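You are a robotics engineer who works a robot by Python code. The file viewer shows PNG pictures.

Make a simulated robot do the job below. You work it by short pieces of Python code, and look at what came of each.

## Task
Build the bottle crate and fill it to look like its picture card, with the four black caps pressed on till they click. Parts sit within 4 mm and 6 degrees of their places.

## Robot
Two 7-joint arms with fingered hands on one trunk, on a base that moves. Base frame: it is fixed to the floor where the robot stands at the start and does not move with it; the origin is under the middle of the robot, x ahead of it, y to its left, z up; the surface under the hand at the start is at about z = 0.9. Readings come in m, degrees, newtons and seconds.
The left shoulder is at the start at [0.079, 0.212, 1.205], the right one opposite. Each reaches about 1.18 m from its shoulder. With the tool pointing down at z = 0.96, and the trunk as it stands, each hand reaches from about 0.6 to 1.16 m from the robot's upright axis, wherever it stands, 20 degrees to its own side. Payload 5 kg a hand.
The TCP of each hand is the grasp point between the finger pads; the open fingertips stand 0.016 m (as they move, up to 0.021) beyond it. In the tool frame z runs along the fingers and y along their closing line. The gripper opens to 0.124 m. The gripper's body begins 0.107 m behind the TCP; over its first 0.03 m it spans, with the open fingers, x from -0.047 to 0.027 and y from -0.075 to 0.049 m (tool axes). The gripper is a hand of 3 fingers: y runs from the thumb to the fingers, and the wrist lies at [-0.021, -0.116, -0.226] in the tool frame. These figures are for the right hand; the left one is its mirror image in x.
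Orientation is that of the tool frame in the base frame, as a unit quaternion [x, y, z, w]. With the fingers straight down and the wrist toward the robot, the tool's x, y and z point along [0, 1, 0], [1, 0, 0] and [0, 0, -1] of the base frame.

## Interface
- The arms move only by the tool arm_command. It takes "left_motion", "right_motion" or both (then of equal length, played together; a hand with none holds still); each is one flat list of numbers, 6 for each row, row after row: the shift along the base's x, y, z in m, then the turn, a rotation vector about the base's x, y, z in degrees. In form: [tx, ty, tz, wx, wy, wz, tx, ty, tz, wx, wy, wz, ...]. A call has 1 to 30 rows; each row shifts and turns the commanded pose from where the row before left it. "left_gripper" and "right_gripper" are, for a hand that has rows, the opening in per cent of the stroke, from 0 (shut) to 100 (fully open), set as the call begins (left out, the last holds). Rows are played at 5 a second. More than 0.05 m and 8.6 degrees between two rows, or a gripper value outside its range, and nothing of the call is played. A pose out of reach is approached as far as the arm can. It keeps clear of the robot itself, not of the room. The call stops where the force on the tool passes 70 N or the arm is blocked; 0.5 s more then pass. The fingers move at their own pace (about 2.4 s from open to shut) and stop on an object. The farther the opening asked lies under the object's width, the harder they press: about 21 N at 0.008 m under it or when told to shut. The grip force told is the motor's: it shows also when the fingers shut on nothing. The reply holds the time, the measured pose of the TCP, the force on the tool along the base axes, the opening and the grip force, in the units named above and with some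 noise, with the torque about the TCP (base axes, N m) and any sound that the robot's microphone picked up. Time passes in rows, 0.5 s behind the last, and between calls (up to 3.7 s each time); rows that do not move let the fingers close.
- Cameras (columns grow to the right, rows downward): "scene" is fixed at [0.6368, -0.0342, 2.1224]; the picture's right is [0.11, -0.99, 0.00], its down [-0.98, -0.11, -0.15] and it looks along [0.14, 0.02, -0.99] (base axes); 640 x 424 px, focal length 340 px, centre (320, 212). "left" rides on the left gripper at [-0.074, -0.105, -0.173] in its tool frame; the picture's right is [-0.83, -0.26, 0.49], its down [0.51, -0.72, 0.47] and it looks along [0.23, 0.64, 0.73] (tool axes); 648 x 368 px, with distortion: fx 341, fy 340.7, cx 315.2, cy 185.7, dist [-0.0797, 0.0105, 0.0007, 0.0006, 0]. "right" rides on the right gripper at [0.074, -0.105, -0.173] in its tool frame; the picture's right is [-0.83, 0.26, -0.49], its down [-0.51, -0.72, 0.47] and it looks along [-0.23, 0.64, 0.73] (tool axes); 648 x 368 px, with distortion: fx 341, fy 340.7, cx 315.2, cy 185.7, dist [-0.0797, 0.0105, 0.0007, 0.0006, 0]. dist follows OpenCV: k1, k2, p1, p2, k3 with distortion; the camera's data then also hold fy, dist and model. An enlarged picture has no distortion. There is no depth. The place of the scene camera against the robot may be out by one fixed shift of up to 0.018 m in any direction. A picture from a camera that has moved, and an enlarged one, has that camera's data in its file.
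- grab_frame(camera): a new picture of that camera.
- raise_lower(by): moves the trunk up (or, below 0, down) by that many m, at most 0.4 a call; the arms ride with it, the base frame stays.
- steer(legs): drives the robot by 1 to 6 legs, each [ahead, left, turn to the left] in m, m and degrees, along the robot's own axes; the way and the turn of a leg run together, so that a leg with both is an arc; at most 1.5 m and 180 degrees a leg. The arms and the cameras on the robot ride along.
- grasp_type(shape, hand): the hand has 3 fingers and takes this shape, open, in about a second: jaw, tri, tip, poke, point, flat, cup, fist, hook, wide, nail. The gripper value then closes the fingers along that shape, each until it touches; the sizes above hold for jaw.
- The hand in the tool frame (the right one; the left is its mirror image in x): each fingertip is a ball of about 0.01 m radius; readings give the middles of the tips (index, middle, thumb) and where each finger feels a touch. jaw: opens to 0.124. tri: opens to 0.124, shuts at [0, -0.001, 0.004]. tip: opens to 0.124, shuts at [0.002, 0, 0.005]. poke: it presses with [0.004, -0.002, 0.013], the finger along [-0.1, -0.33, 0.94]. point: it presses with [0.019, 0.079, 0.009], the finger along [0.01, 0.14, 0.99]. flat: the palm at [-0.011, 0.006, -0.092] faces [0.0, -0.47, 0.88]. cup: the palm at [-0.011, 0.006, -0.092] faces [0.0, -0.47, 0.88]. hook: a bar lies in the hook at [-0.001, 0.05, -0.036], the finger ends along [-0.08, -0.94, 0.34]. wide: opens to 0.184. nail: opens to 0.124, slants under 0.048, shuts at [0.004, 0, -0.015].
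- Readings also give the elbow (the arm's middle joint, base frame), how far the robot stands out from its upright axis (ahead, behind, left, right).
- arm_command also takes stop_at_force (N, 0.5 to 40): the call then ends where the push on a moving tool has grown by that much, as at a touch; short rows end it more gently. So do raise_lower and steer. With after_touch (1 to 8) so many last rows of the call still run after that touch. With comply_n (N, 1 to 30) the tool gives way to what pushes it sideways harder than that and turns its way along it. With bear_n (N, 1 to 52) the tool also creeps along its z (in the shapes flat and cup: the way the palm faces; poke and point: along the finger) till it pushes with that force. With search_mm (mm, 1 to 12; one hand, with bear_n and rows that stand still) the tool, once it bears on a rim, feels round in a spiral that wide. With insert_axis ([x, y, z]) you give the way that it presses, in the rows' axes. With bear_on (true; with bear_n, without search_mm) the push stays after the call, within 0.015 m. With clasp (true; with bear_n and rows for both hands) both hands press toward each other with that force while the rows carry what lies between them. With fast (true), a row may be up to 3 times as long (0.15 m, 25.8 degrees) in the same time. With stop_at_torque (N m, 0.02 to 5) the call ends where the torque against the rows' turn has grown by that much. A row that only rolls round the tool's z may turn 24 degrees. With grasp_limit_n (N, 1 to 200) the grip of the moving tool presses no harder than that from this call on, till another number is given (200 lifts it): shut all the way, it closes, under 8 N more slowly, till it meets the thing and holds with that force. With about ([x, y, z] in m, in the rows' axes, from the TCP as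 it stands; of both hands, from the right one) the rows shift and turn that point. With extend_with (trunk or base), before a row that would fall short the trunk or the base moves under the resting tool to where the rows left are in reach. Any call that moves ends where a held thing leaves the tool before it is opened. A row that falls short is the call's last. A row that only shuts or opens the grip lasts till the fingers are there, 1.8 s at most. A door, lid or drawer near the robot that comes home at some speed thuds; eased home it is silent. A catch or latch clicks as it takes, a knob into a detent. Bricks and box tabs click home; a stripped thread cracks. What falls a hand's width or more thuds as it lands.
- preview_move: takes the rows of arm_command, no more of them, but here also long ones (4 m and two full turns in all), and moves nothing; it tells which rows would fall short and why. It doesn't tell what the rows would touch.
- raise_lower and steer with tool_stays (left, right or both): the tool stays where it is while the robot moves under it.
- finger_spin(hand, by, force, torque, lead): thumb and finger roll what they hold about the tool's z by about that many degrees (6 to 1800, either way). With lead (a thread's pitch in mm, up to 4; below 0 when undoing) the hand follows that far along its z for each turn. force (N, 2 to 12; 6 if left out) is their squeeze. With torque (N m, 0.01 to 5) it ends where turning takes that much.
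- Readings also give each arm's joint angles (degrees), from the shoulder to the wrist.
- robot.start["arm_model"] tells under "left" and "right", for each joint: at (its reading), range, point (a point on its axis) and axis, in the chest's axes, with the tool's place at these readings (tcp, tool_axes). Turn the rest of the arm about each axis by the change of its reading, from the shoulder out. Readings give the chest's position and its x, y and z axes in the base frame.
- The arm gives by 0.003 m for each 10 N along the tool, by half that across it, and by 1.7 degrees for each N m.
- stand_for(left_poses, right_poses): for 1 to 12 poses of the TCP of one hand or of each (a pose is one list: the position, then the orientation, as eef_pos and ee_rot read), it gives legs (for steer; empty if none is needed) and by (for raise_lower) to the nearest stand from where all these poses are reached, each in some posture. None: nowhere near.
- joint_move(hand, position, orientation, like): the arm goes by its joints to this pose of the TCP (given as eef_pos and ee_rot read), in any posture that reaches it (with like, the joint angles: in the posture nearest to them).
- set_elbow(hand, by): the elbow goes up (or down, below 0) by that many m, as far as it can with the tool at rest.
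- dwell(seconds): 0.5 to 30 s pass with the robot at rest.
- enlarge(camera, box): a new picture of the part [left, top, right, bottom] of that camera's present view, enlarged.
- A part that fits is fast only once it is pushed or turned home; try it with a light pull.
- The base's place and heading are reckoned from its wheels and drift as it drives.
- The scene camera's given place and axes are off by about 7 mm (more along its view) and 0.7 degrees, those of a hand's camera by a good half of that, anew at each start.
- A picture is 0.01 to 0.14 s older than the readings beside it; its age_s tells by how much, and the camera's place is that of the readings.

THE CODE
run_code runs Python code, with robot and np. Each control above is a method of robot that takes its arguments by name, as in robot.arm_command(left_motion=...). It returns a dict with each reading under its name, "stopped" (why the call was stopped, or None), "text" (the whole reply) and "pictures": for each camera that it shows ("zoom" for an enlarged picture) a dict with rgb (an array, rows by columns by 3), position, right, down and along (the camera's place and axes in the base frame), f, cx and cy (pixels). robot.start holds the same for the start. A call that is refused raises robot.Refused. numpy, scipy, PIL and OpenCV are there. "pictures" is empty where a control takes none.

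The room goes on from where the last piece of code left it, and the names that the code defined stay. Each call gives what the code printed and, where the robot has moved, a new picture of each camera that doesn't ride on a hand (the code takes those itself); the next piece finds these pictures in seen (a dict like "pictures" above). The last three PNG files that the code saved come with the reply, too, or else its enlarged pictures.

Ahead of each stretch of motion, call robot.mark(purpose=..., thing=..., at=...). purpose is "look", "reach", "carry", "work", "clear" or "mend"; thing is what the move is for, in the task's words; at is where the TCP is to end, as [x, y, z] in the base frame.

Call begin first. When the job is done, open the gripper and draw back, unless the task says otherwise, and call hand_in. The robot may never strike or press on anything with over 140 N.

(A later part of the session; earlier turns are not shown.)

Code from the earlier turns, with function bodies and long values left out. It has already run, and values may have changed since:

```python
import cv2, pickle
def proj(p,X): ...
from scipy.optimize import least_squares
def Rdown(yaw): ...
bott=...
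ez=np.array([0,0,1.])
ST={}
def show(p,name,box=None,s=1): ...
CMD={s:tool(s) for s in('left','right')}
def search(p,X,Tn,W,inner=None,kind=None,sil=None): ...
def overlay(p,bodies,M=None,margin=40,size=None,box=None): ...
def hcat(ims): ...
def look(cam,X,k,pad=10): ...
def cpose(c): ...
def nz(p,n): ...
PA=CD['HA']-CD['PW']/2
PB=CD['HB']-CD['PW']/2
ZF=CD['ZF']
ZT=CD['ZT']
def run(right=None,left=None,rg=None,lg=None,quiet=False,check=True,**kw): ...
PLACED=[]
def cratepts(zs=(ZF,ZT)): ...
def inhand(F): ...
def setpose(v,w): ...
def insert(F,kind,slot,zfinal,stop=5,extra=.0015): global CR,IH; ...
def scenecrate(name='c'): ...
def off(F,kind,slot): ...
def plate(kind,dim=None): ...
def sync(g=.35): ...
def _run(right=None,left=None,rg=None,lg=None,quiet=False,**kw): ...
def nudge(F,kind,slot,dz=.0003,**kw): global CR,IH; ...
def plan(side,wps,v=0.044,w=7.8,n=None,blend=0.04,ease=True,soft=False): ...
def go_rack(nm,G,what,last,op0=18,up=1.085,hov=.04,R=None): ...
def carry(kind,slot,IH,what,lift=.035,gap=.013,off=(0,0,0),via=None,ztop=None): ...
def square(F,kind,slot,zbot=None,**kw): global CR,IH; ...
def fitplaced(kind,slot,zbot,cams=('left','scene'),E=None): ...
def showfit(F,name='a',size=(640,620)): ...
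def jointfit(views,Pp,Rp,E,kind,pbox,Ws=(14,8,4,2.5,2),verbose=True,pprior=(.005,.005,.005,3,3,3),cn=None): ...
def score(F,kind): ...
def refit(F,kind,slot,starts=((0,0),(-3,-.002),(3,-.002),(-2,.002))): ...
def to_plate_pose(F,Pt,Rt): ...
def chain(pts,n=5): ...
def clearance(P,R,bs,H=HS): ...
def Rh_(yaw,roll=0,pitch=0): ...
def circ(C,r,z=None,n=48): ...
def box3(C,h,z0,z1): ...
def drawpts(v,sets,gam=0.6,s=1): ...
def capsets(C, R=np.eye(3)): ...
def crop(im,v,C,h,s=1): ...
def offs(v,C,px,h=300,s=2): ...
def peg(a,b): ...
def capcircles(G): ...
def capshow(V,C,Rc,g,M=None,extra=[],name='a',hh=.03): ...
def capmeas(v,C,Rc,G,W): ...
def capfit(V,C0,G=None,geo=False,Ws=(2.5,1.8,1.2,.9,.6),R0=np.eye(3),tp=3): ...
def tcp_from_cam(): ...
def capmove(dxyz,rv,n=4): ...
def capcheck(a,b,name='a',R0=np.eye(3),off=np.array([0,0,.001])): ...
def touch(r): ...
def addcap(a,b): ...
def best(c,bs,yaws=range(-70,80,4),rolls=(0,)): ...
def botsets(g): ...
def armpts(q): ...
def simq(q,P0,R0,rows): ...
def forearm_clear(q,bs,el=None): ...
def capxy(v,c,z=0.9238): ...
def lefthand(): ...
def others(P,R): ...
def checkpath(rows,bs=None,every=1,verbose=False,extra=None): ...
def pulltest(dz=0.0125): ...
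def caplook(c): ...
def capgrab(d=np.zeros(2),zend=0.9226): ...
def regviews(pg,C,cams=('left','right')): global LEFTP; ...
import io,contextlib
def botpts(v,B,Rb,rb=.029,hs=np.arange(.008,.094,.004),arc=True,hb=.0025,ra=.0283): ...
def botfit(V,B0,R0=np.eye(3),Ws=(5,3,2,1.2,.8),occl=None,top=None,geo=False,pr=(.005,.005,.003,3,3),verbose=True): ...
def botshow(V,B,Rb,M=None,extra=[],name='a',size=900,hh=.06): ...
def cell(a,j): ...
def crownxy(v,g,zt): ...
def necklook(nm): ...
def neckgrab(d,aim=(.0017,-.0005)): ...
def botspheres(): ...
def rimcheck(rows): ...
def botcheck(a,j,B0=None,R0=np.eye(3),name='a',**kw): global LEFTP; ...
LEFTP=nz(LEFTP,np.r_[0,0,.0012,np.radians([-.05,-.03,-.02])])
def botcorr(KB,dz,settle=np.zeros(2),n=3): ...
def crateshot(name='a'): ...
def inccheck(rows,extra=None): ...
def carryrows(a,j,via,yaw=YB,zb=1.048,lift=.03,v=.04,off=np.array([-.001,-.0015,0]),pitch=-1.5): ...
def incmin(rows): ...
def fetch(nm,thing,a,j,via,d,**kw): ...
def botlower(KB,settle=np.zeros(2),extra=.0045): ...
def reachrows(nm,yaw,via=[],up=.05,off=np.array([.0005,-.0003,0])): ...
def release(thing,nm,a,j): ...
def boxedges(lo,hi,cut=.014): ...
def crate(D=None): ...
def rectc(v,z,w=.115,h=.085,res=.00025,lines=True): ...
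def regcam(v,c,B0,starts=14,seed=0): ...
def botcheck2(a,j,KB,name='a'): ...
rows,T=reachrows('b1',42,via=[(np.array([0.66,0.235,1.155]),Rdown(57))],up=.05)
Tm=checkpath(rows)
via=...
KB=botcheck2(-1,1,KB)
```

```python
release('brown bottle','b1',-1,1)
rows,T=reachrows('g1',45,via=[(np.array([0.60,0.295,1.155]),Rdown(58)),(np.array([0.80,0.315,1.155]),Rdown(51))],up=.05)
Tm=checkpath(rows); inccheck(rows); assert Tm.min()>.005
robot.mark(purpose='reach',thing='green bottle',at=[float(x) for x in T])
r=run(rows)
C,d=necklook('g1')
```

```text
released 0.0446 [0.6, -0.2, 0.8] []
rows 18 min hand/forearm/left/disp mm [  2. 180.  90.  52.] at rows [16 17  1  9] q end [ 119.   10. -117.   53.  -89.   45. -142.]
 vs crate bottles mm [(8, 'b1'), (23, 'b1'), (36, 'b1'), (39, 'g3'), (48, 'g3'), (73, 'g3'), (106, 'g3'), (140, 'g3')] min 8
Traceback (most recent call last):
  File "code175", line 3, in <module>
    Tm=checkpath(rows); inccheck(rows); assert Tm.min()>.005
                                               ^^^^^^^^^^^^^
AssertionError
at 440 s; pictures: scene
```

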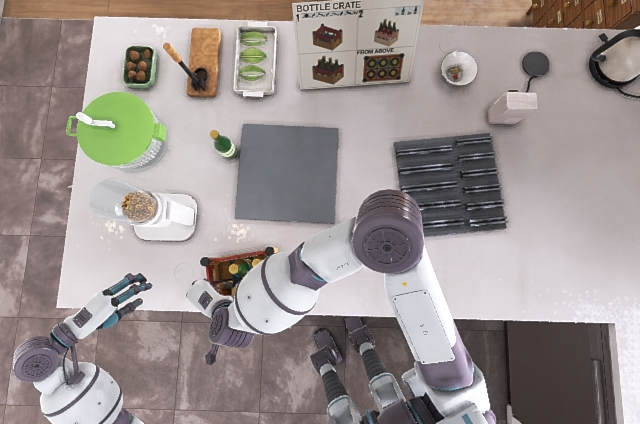

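```python
print(clearance(T+[0,0,.008],Rdown(45),bott))
robot.mark(purpose='reach',thing='green bottle',at=[float(x) for x in T])
r=run(rows)
C,d=necklook('g1')
```

```text
(np.float64(0.009351528265082981), 'g1', [0.0, -0.033, 0.004])
right t 444.8 pos [0.9911 0.3563 1.0752] err mm [ 1.2 -1.  -0.3] roterr [ 0.06 -0.15  0.08] F [0.4, -0.4, 0.2] T [-0.01, -0.03, -0.01] w 0.049 g 0.0 stopped None ["right joints allow a turn about the tool's z of: [70.0, -10.0]"]
 crown n 39 res 0.32
 crown [0.9898 0.3611 1.088 ] tool [  4.3   2.5 -12.8]
at 445 s; pictures: scene, a.png
```

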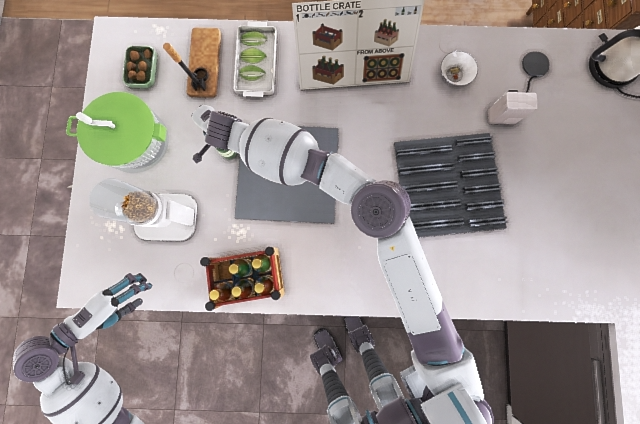

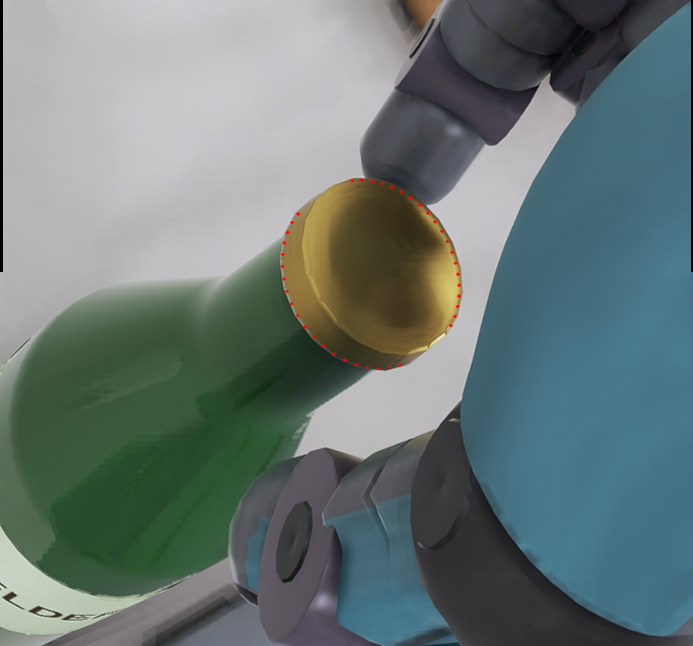

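```python
via=[(np.array([0.87,0.335,1.175]),Rdown(50)),(np.array([0.70,0.315,1.243]),Rh_(56,0,-.8))]
KB=fetch('g1','green bottle',1,1,via,np.array([.004,.0018,0]),pitch=-1.2,lift=.04)
KB=botcheck2(1,1,KB)
```

```text
right t 446.8 pos [0.991  0.3602 1.0746] err mm [ 1.1 -0.4 -0.9] roterr [-0.04 -0.11  0.08] F [-0.3, 0.6, -2.9] T [0.02, 0.0, 0.01] w 0.022 g 20.9 stopped None ["right joints allow a turn about the tool's z of: [60.0, -10.0]"]
['right_touch: [[0.0033, 0.011, 0.0048], -, [0.0009, -0.0143, 0.0027]]']
rows 17 min hand/forearm/left/disp mm [1000. 1000.  108.   39.] at rows [ 0  0 15  6] q end [ 147.   12. -111.  111.  -99.   54. -101.]
 foot over cap tops, mm: at entry 24 min 6
 min vs crate bottles mm 24
right t 450.8 pos [0.5607 0.2965 1.2243] err mm [1.6 0.1 1.8] roterr [ 0.06 -0.17 -0.05] F [-0.3, -0.1, -4.7] T [0.01, -0.03, -0.03] w 0.0215 g 21.0 stopped None ["right joints allow a turn about the tool's z of: [320.0, -50.0]"]
['right_touch: [[0.0026, 0.011, 0.0042], -, [0.001, -0.0134, 0.0034]]']
 crate [ 0.5447  0.2222 15.7384] d [ 0.42 -0.63] 0.02  body d [-0. -0. -0.] [0. 0. 0.]
   left [-0.1 -0.   0.1] [0.03 0.01 0.02] [('crate', 435, 0.4)]
   right [ 0.3  0.2 -0.4] [-0.03 -0.03 -0.06] [('crate', 128, 0.49)]
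 bottle [ 556.7  293.1 1049.7] tilt [-1.26  0.17] [(68, 0.25), (68, 0.19)] 
 foot-cell world [ -2.4  -3.8 135.1] crate axes [ -3.4  -3.  135.1]  neck-cell [ -1.9   0.1 309.6]  neck in hand [ 3.3 -1.3  0.1]
   score 85.5 [ 0.3  0.3 -0.3] [-0.03 -0.03 -0.1 ]
   score 85.0 [ 0.2  0.3 -0.3] [-0.03 -0.04 -0.09]
   score 83.5 [ 0.2  0.2 -0.5] [-0.02 -0.04 -0.05]
   score 42.4 [-0.9 -0.2  0.6] [-0.08  0.12 -0.02]
 bottle [ 556.7  293.1 1049.7] tilt [-1.22  0.21] [(68, 0.26), (68, 0.19)] 
 foot-cell world [ -2.4  -3.8 135.1] crate axes [ -3.4  -3.  135.1]  neck-cell [ -1.8  -0.1 309.6]  neck in hand [ 3.1 -1.4  0.1]
at 451 s; pictures: scene, a.png
```

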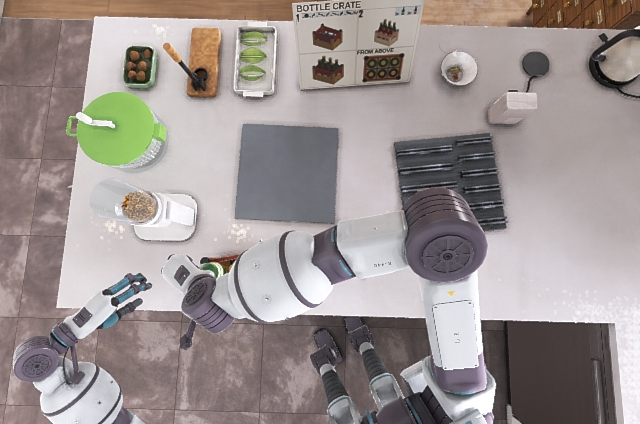

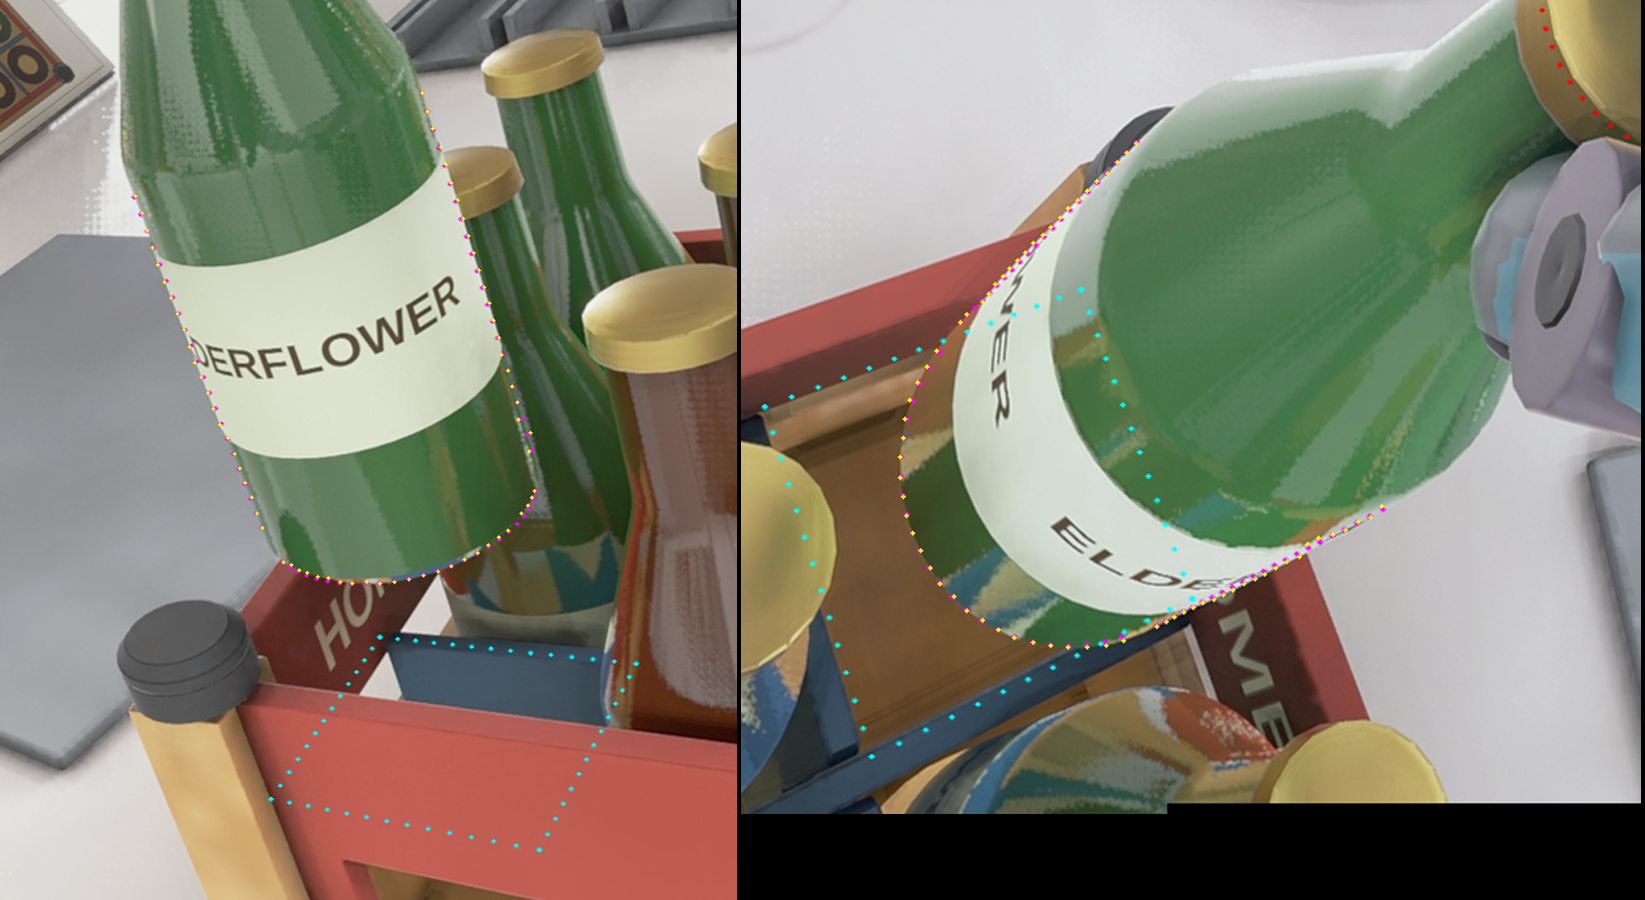

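```python
KB['d'][:2]=[-.0023,-.0046]
r=botlower(KB,settle=np.array([.0005,-.0007]))
crateshot()
```

```text
correct shift mm [1.1 0.8] turn [ 1.01 -0.57 -0.  ] foot by turn [ 1.7  3.1 -0. ]
right t 457.2 pos [0.5614 0.298  1.0907] err mm [1.3 0.8 0.5] roterr [-0.24 -0.03 -0.05] F [0.2, -0.1, -3.7] T [-0.05, -0.04, 0.0] w 0.0222 g 21.1 stopped stopped in row 30 (right hand): the force on the tool changed by as much as was asked; the commanded pose now lies on the row's line, as far along as the tool got ["right joints allow a turn about the tool's z of: [330.0, -40.0]", "stopped in row 30 (right hand): the force on the tool changed by as much as was asked; the commanded pose now lies on the row's line, as far along as the tool got"]
['right_touch: [[0.0042, 0.011, 0.0047], -, [0.0029, -0.0144, 0.0027]]']
 foot over floor mm 1.6
at 457 s; pictures: scene, a.png
```

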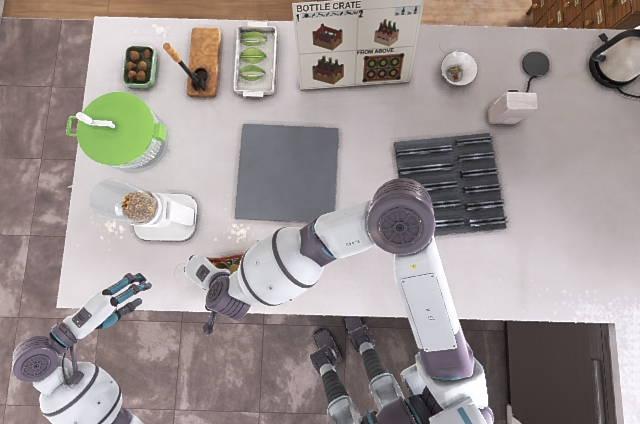

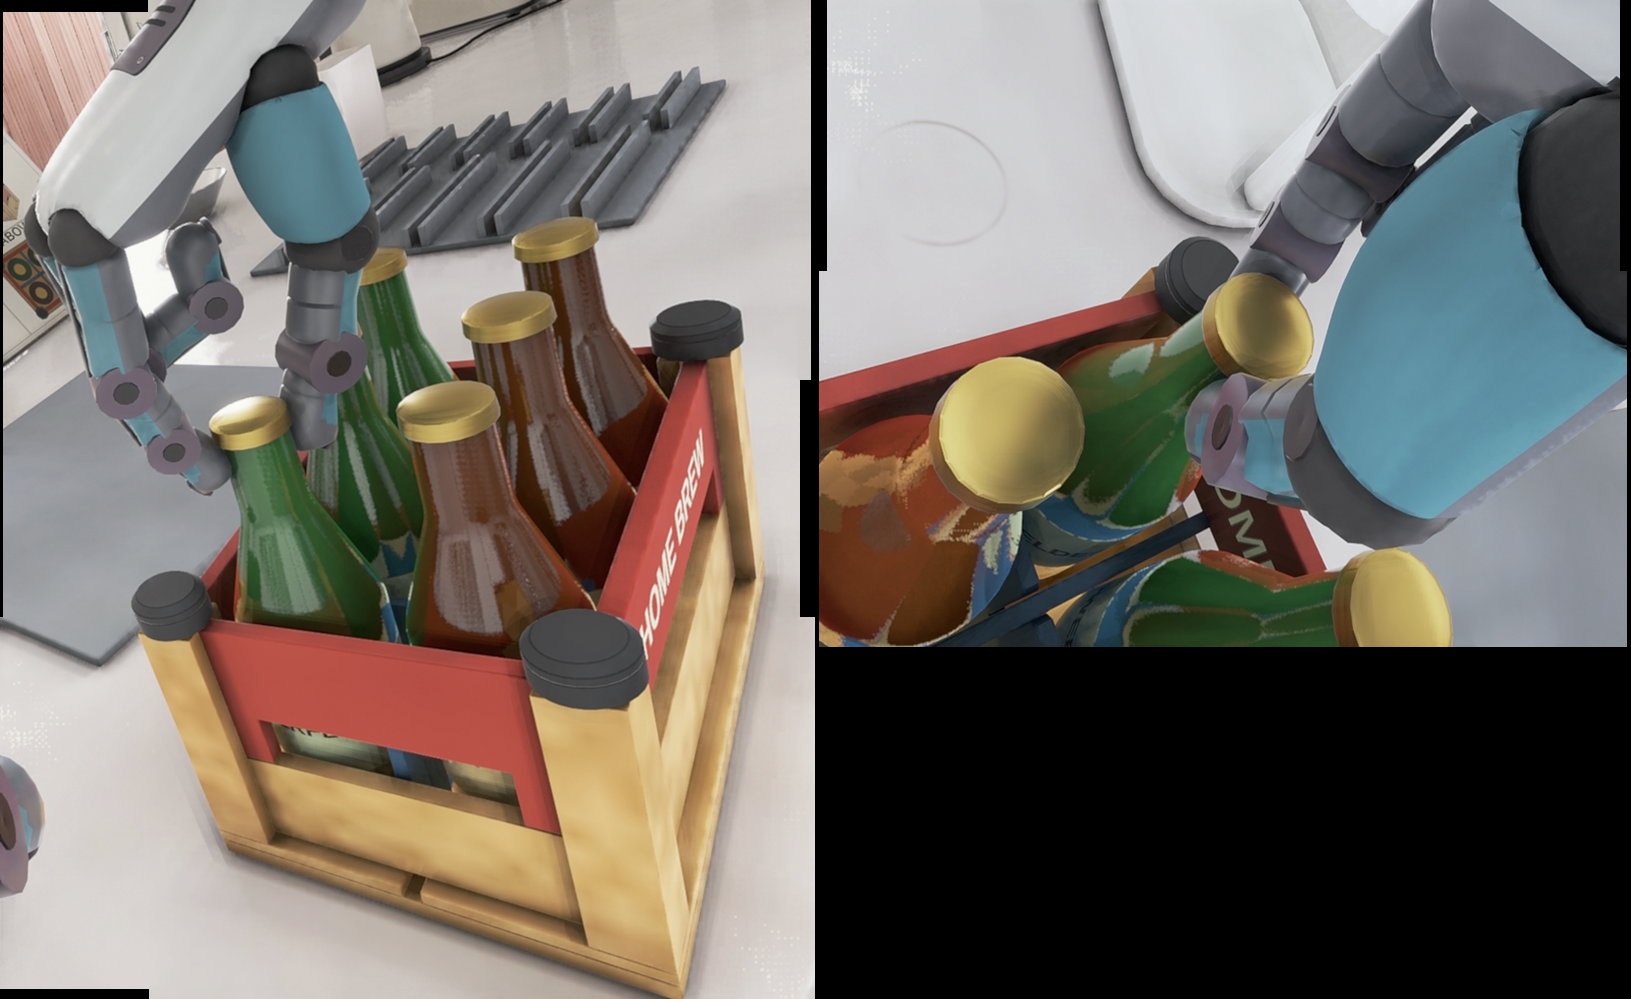

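```python
release('green bottle','g1',1,1)
P0,R0=CMD['right']; END=np.array([0.68,-0.03,1.22])
robot.mark(purpose='clear',thing='bottle crate',at=[float(x) for x in END])
rows=plan('right',[(P0+[0,0,.07],R0),(np.array([0.62,0.2,1.2]),Rdown(65)),(END,Rdown(76))],v=.045,soft=True,blend=.03)
Tm=checkpath(rows); inccheck(rows)
r=run(rows[:2],quiet=True) if False else None
print(rows[:3].round(3))
r=run(rows,rg=100)
vs=look('scene',cratepts((ZF,1.11)),6)
vl=setpose(look('left',cratepts((ZF,1.12)),4),LEFTP); vr=look('right',cratepts((ZF,1.12)),4)
show(vs['rgb'],'a',s=1.6); show(vl['rgb'],'b'); show(vr['rgb'],'c')
```

```text
released 0.0499 [0.1, 0.3, 0.1] []
rows 14 min hand/forearm/left/disp mm [1000. 1000.   94.   91.] at rows [0 0 1 0] q end [ 152.   62. -117.  135.  -88.   52. -147.]
 vs crate bottles mm [(7, 'g1'), (25, 'g1'), (51, 'g3'), (65, 'g3'), (78, 'g2'), (88, 'g2'), (97, 'g2'), (112, 'g2')] min 7
[[ 0.     0.     0.017  0.     0.     0.   ]
 [ 0.001 -0.001  0.034  0.     0.     0.   ]
 [ 0.014 -0.023  0.03  -0.514  0.265  1.101]]
right t 462.3 pos [ 0.6822 -0.0294  1.2173] err mm [ 2.2  0.6 -2.7] roterr [-0.    0.   -0.14] F [0.4, 0.2, -0.5] T [-0.01, 0.02, 0.02] w 0.1109 g 0.1 stopped None ["right joints allow a turn about the tool's z of: [310.0, -10.0]"]
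at 476 s; pictures: scene, a.png, b.png, c.png
```

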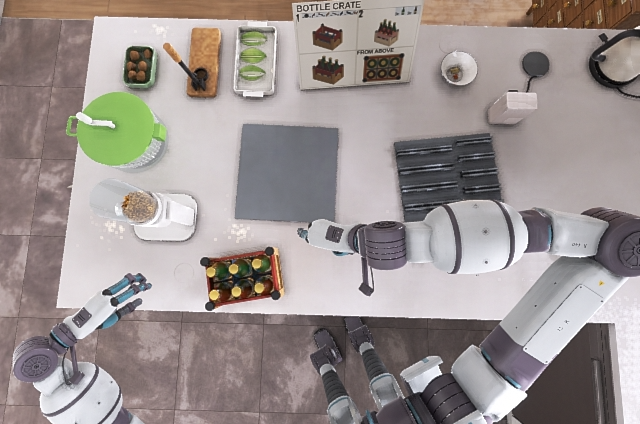

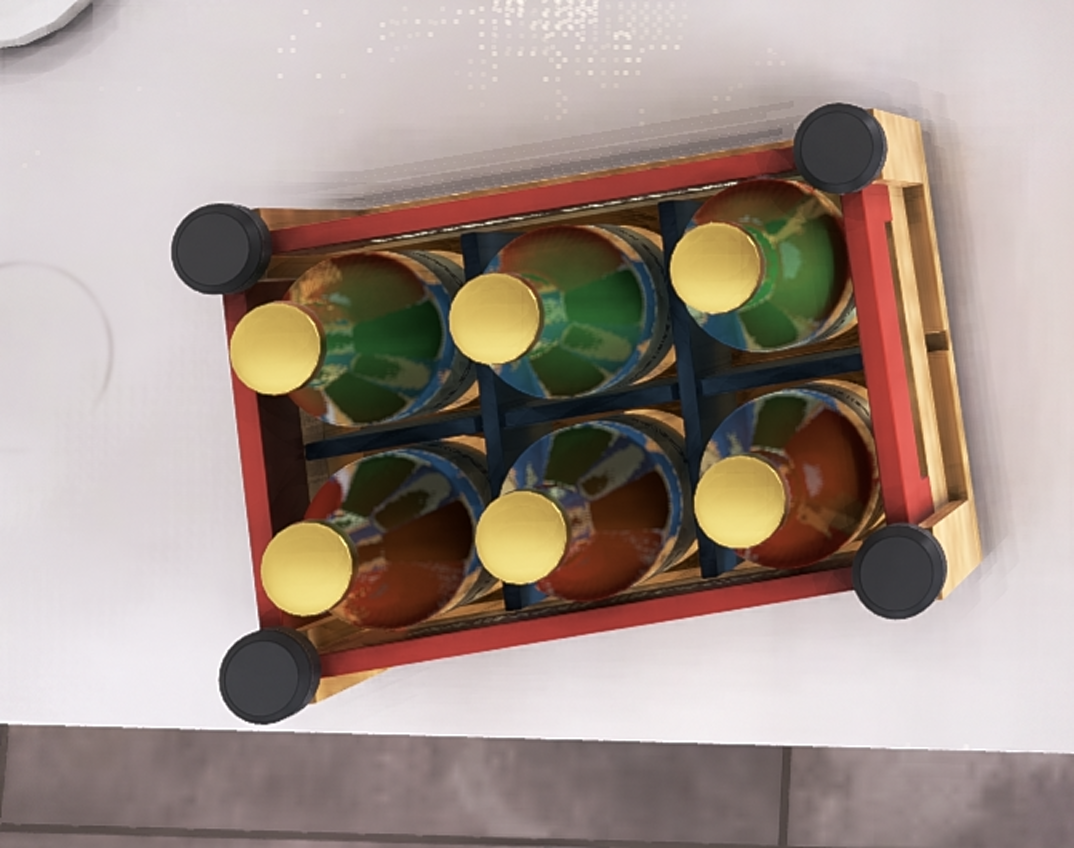

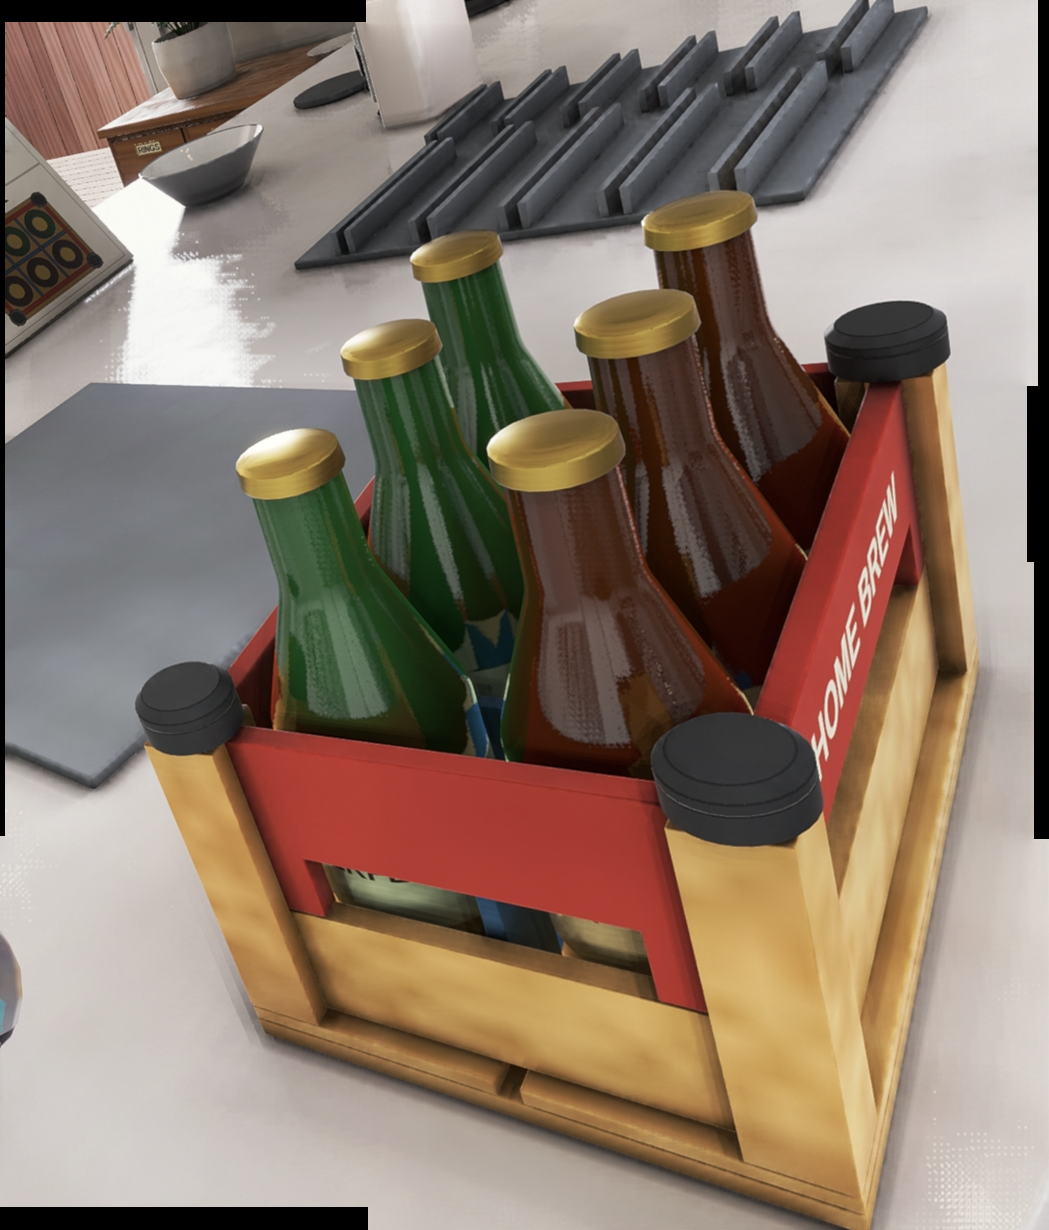

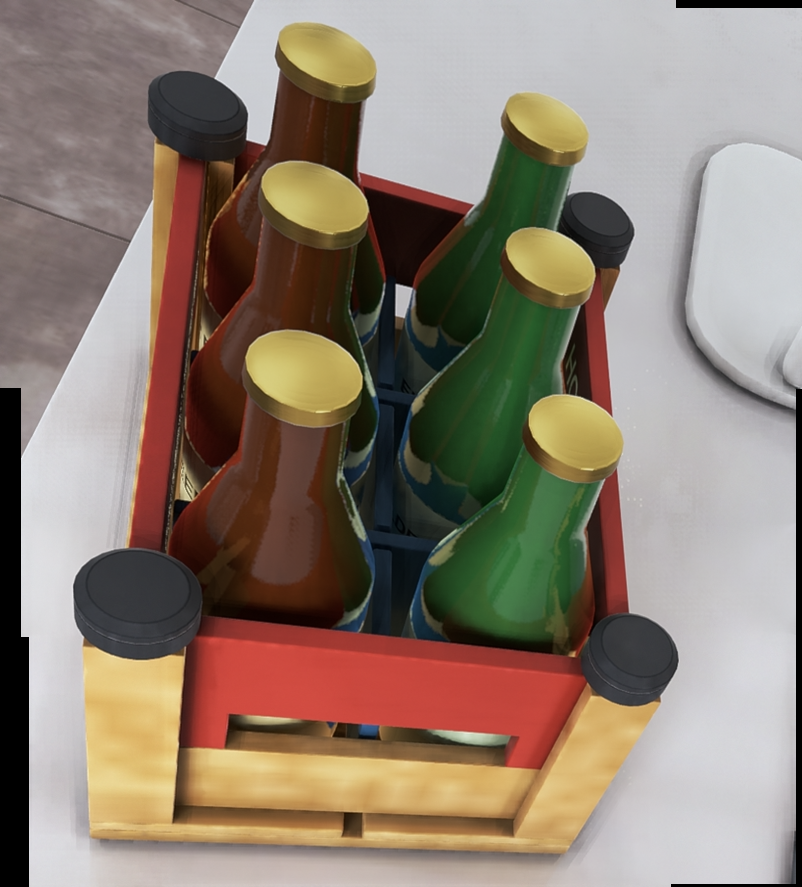

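```python
A=jointfit([vs,vl,vr],np.zeros(3),np.eye(3),None,None,[],Ws=(8,5,3,2)); V=A['V']; Pc,Rc_=cpose(A['c'])
def crown3(V,C0):
    x=np.zeros(3)
    for W in (4,2.5,1.5,1):
        M=[]
        for v in V:
            c=C0+x; ol=v['position']-c; az=np.arctan2(ol[1],ol[0])
            a=az+np.radians(np.r_[np.linspace(-75,75,20),np.linspace(110,250,20)]); L=np.c_[np.cos(a),np.sin(a),0*a]
            X=L*.0142+np.outer(np.r_[np.full(20,-.007),np.full(20,-.002)],ez); pm=v['f']/np.linalg.norm(ol)/1e3
            q,n,w,ok=search(v,X+c,np.c_[-np.sin(a),np.cos(a),0*a],max(2,W*pm),X+c-L*1e-3); M.append((v,X[ok],q[ok],n[ok],pm))
        s=least_squares(lambda x:np.concatenate([np.sum((proj(v,X+C0+x)-q)*n,1)/pm for v,X,q,n,pm in M]),x,x_scale=1e-3,loss='cauchy',f_scale=max(.3,W/3)); x=s.x
    return C0+x,np.median(np.abs(s.fun))
S=[]
for a in(1,-1):
    for j in(1,0,-1):
        C0=Pc+Rc_@np.array([a*.0343,j*.068,ZF+.188]); C,e=crown3(V,C0); S.append((circ(C,.0142,C[2]-.002),(255,0,0)))
        print('bottle',a,j,(Rc_.T@(C-C0)*1e3).round(1),round(e,2))
for a in(1,-1):
    for b in(1,-1):
        C0=Pc+Rc_@np.array([a*PA,b*PB,ZT+.0147])
        with contextlib.redirect_stdout(io.StringIO()): C,Rk,g,M=capfit(V,C0,Ws=(1.5,1.2,.9,.6))
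        S.append((circ(C,.0118),(0,255,0))); print('cap',a,b,(Rc_.T@(C-C0)*1e3).round(1),'tilt',np.degrees(np.arccos(Rk[2,2])).round(1))
EC,BC=crate()
ims=[overlay(dict(v,rgb=drawpts(v,S,gam=.8)),[(Pc,Rc_,EC,BC+PLACED,(0,255,255))],size=(650,900),margin=120) for v in V]
show(hcat(ims),'a')
```

```text
crate [ 0.5432  0.2224 15.7332] d [-1.11 -0.36] 0.01  body d [-0.  0.  0.] [-0. -0. -0.]
   scene [ 0.  0. -0.] [-0. -0. -0.] [('crate', 647, 0.57)]
   left [-1.4 -0.2  1.9] [ 0.06  0.03 -0.03] [('crate', 427, 0.39)]
   right [-1.2  0.8 -0.6] [-0.11  0.21 -0.14] [('crate', 471, 0.49)]
bottle 1 1 [-0.4  0.6 -1. ] 0.19
bottle 1 0 [-2.3  0.1 -0.2] 0.27
bottle 1 -1 [ 2.2 -1.4 -0.5] 0.21
bottle -1 1 [ 0.3 -1.1 -0.8] 0.29
bottle -1 0 [-1.   0.5 -0.6] 0.24
bottle -1 -1 [-1.1  0.7 -0.4] 0.38
cap 1 1 [ 0.4 -0.5 -0.6] tilt 0.9
cap 1 -1 [ 0.2 -0.  -0.2] tilt 0.5
cap -1 1 [ 0.3 -0.2 -0.2] tilt 0.2
cap -1 -1 [0.3 0.1 0.5] tilt 1.0
at 476 s; pictures: a.png
```

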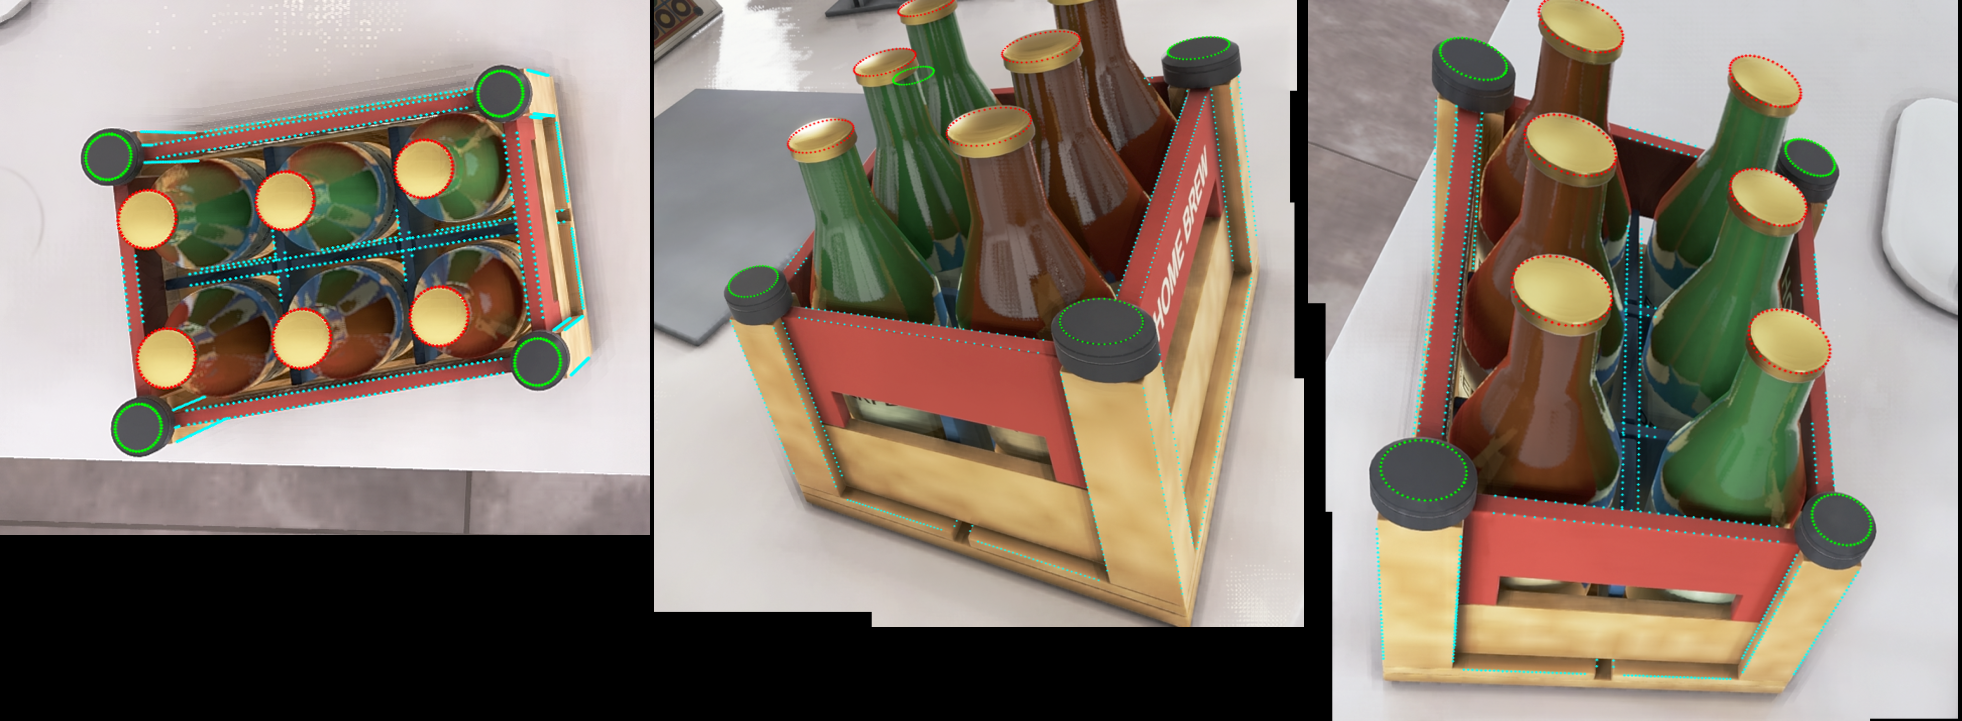

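```python
ims=[]
for cam,ab in [('right',(-1,-1)),('right',(1,-1)),('right',(-1,1)),('left',(-1,-1)),('left',(-1,1)),('left',(1,1))]:
    p=peg(*ab); v=look(cam,box3(p,.017,ZT-.012,ZT+.016),6,pad=2); im=drawpts(v,[],gam=.6)
    u=proj(v,np.array([p+[0,0,.004]]))[0]; h=int(v['f']/np.linalg.norm(v['position']-p)*.028); x,y=int(u[0]),int(u[1])
    im=np.pad(im,((h,h),(h,h),(0,0)))[y:y+2*h,x:x+2*h]; ims.append(cv2.resize(im,(500,500),interpolation=cv2.INTER_CUBIC))
show(np.vstack([np.hstack(ims[:3]),np.hstack(ims[3:])]),'a')
print(ST['right_force'],ST['left_force'],ST['right_width'],ST['left_width'])
```

```text
[0.4, 0.2, -0.5] [0.8, -0.3, -0.1] 0.1109 0.0506
at 484 s; pictures: a.png
```

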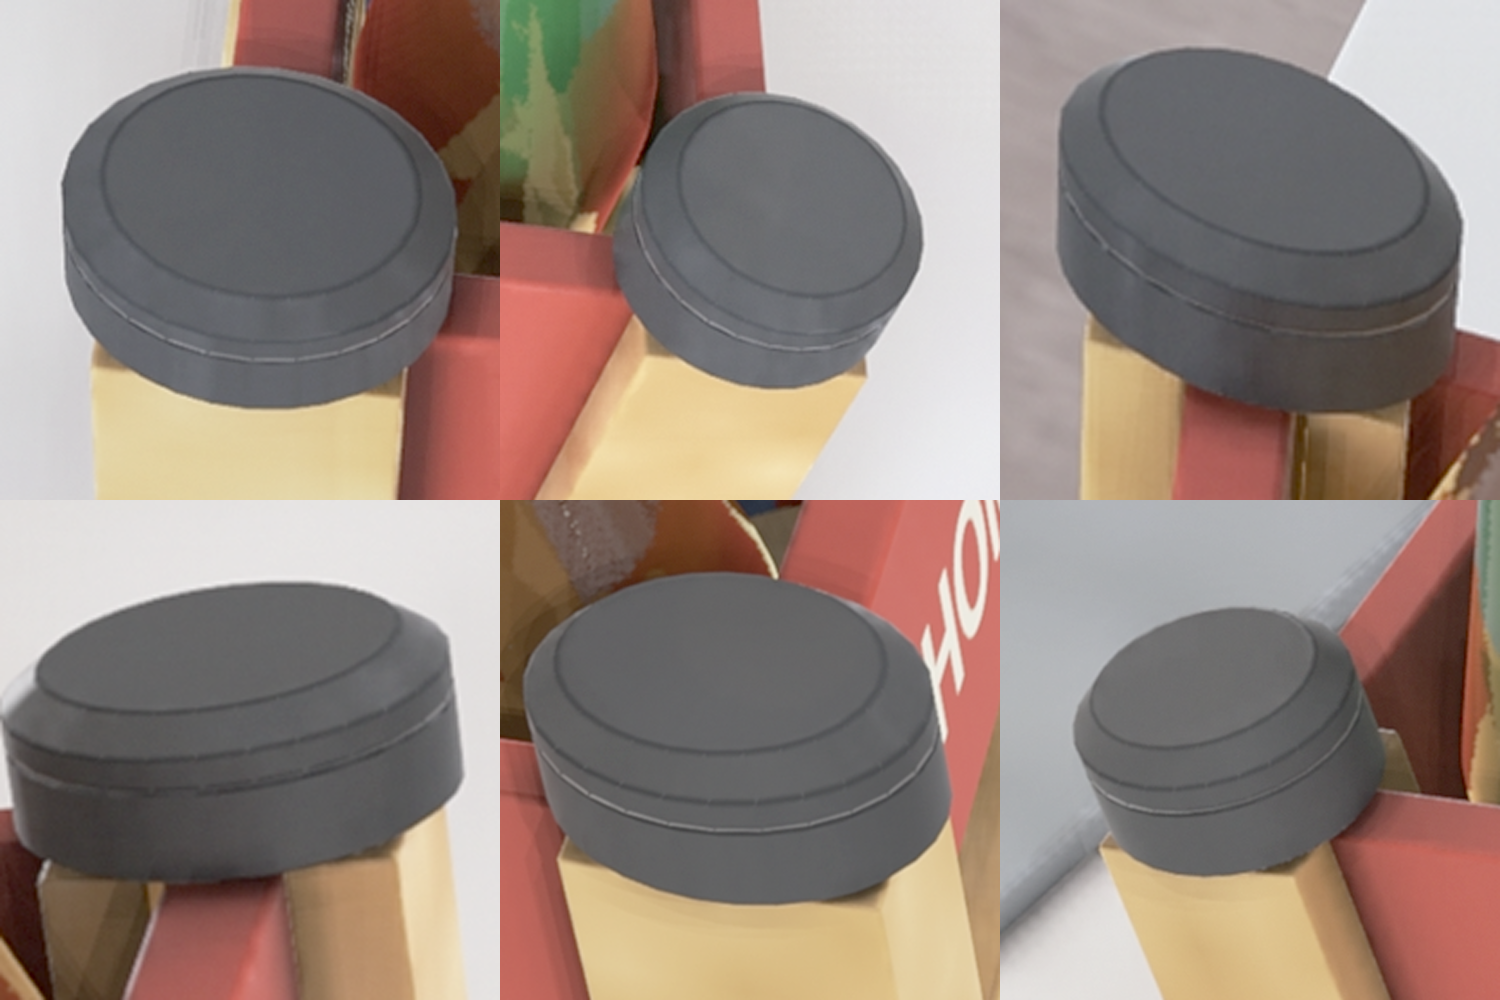

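Request:
hand_in()

```text
Handed in.
```

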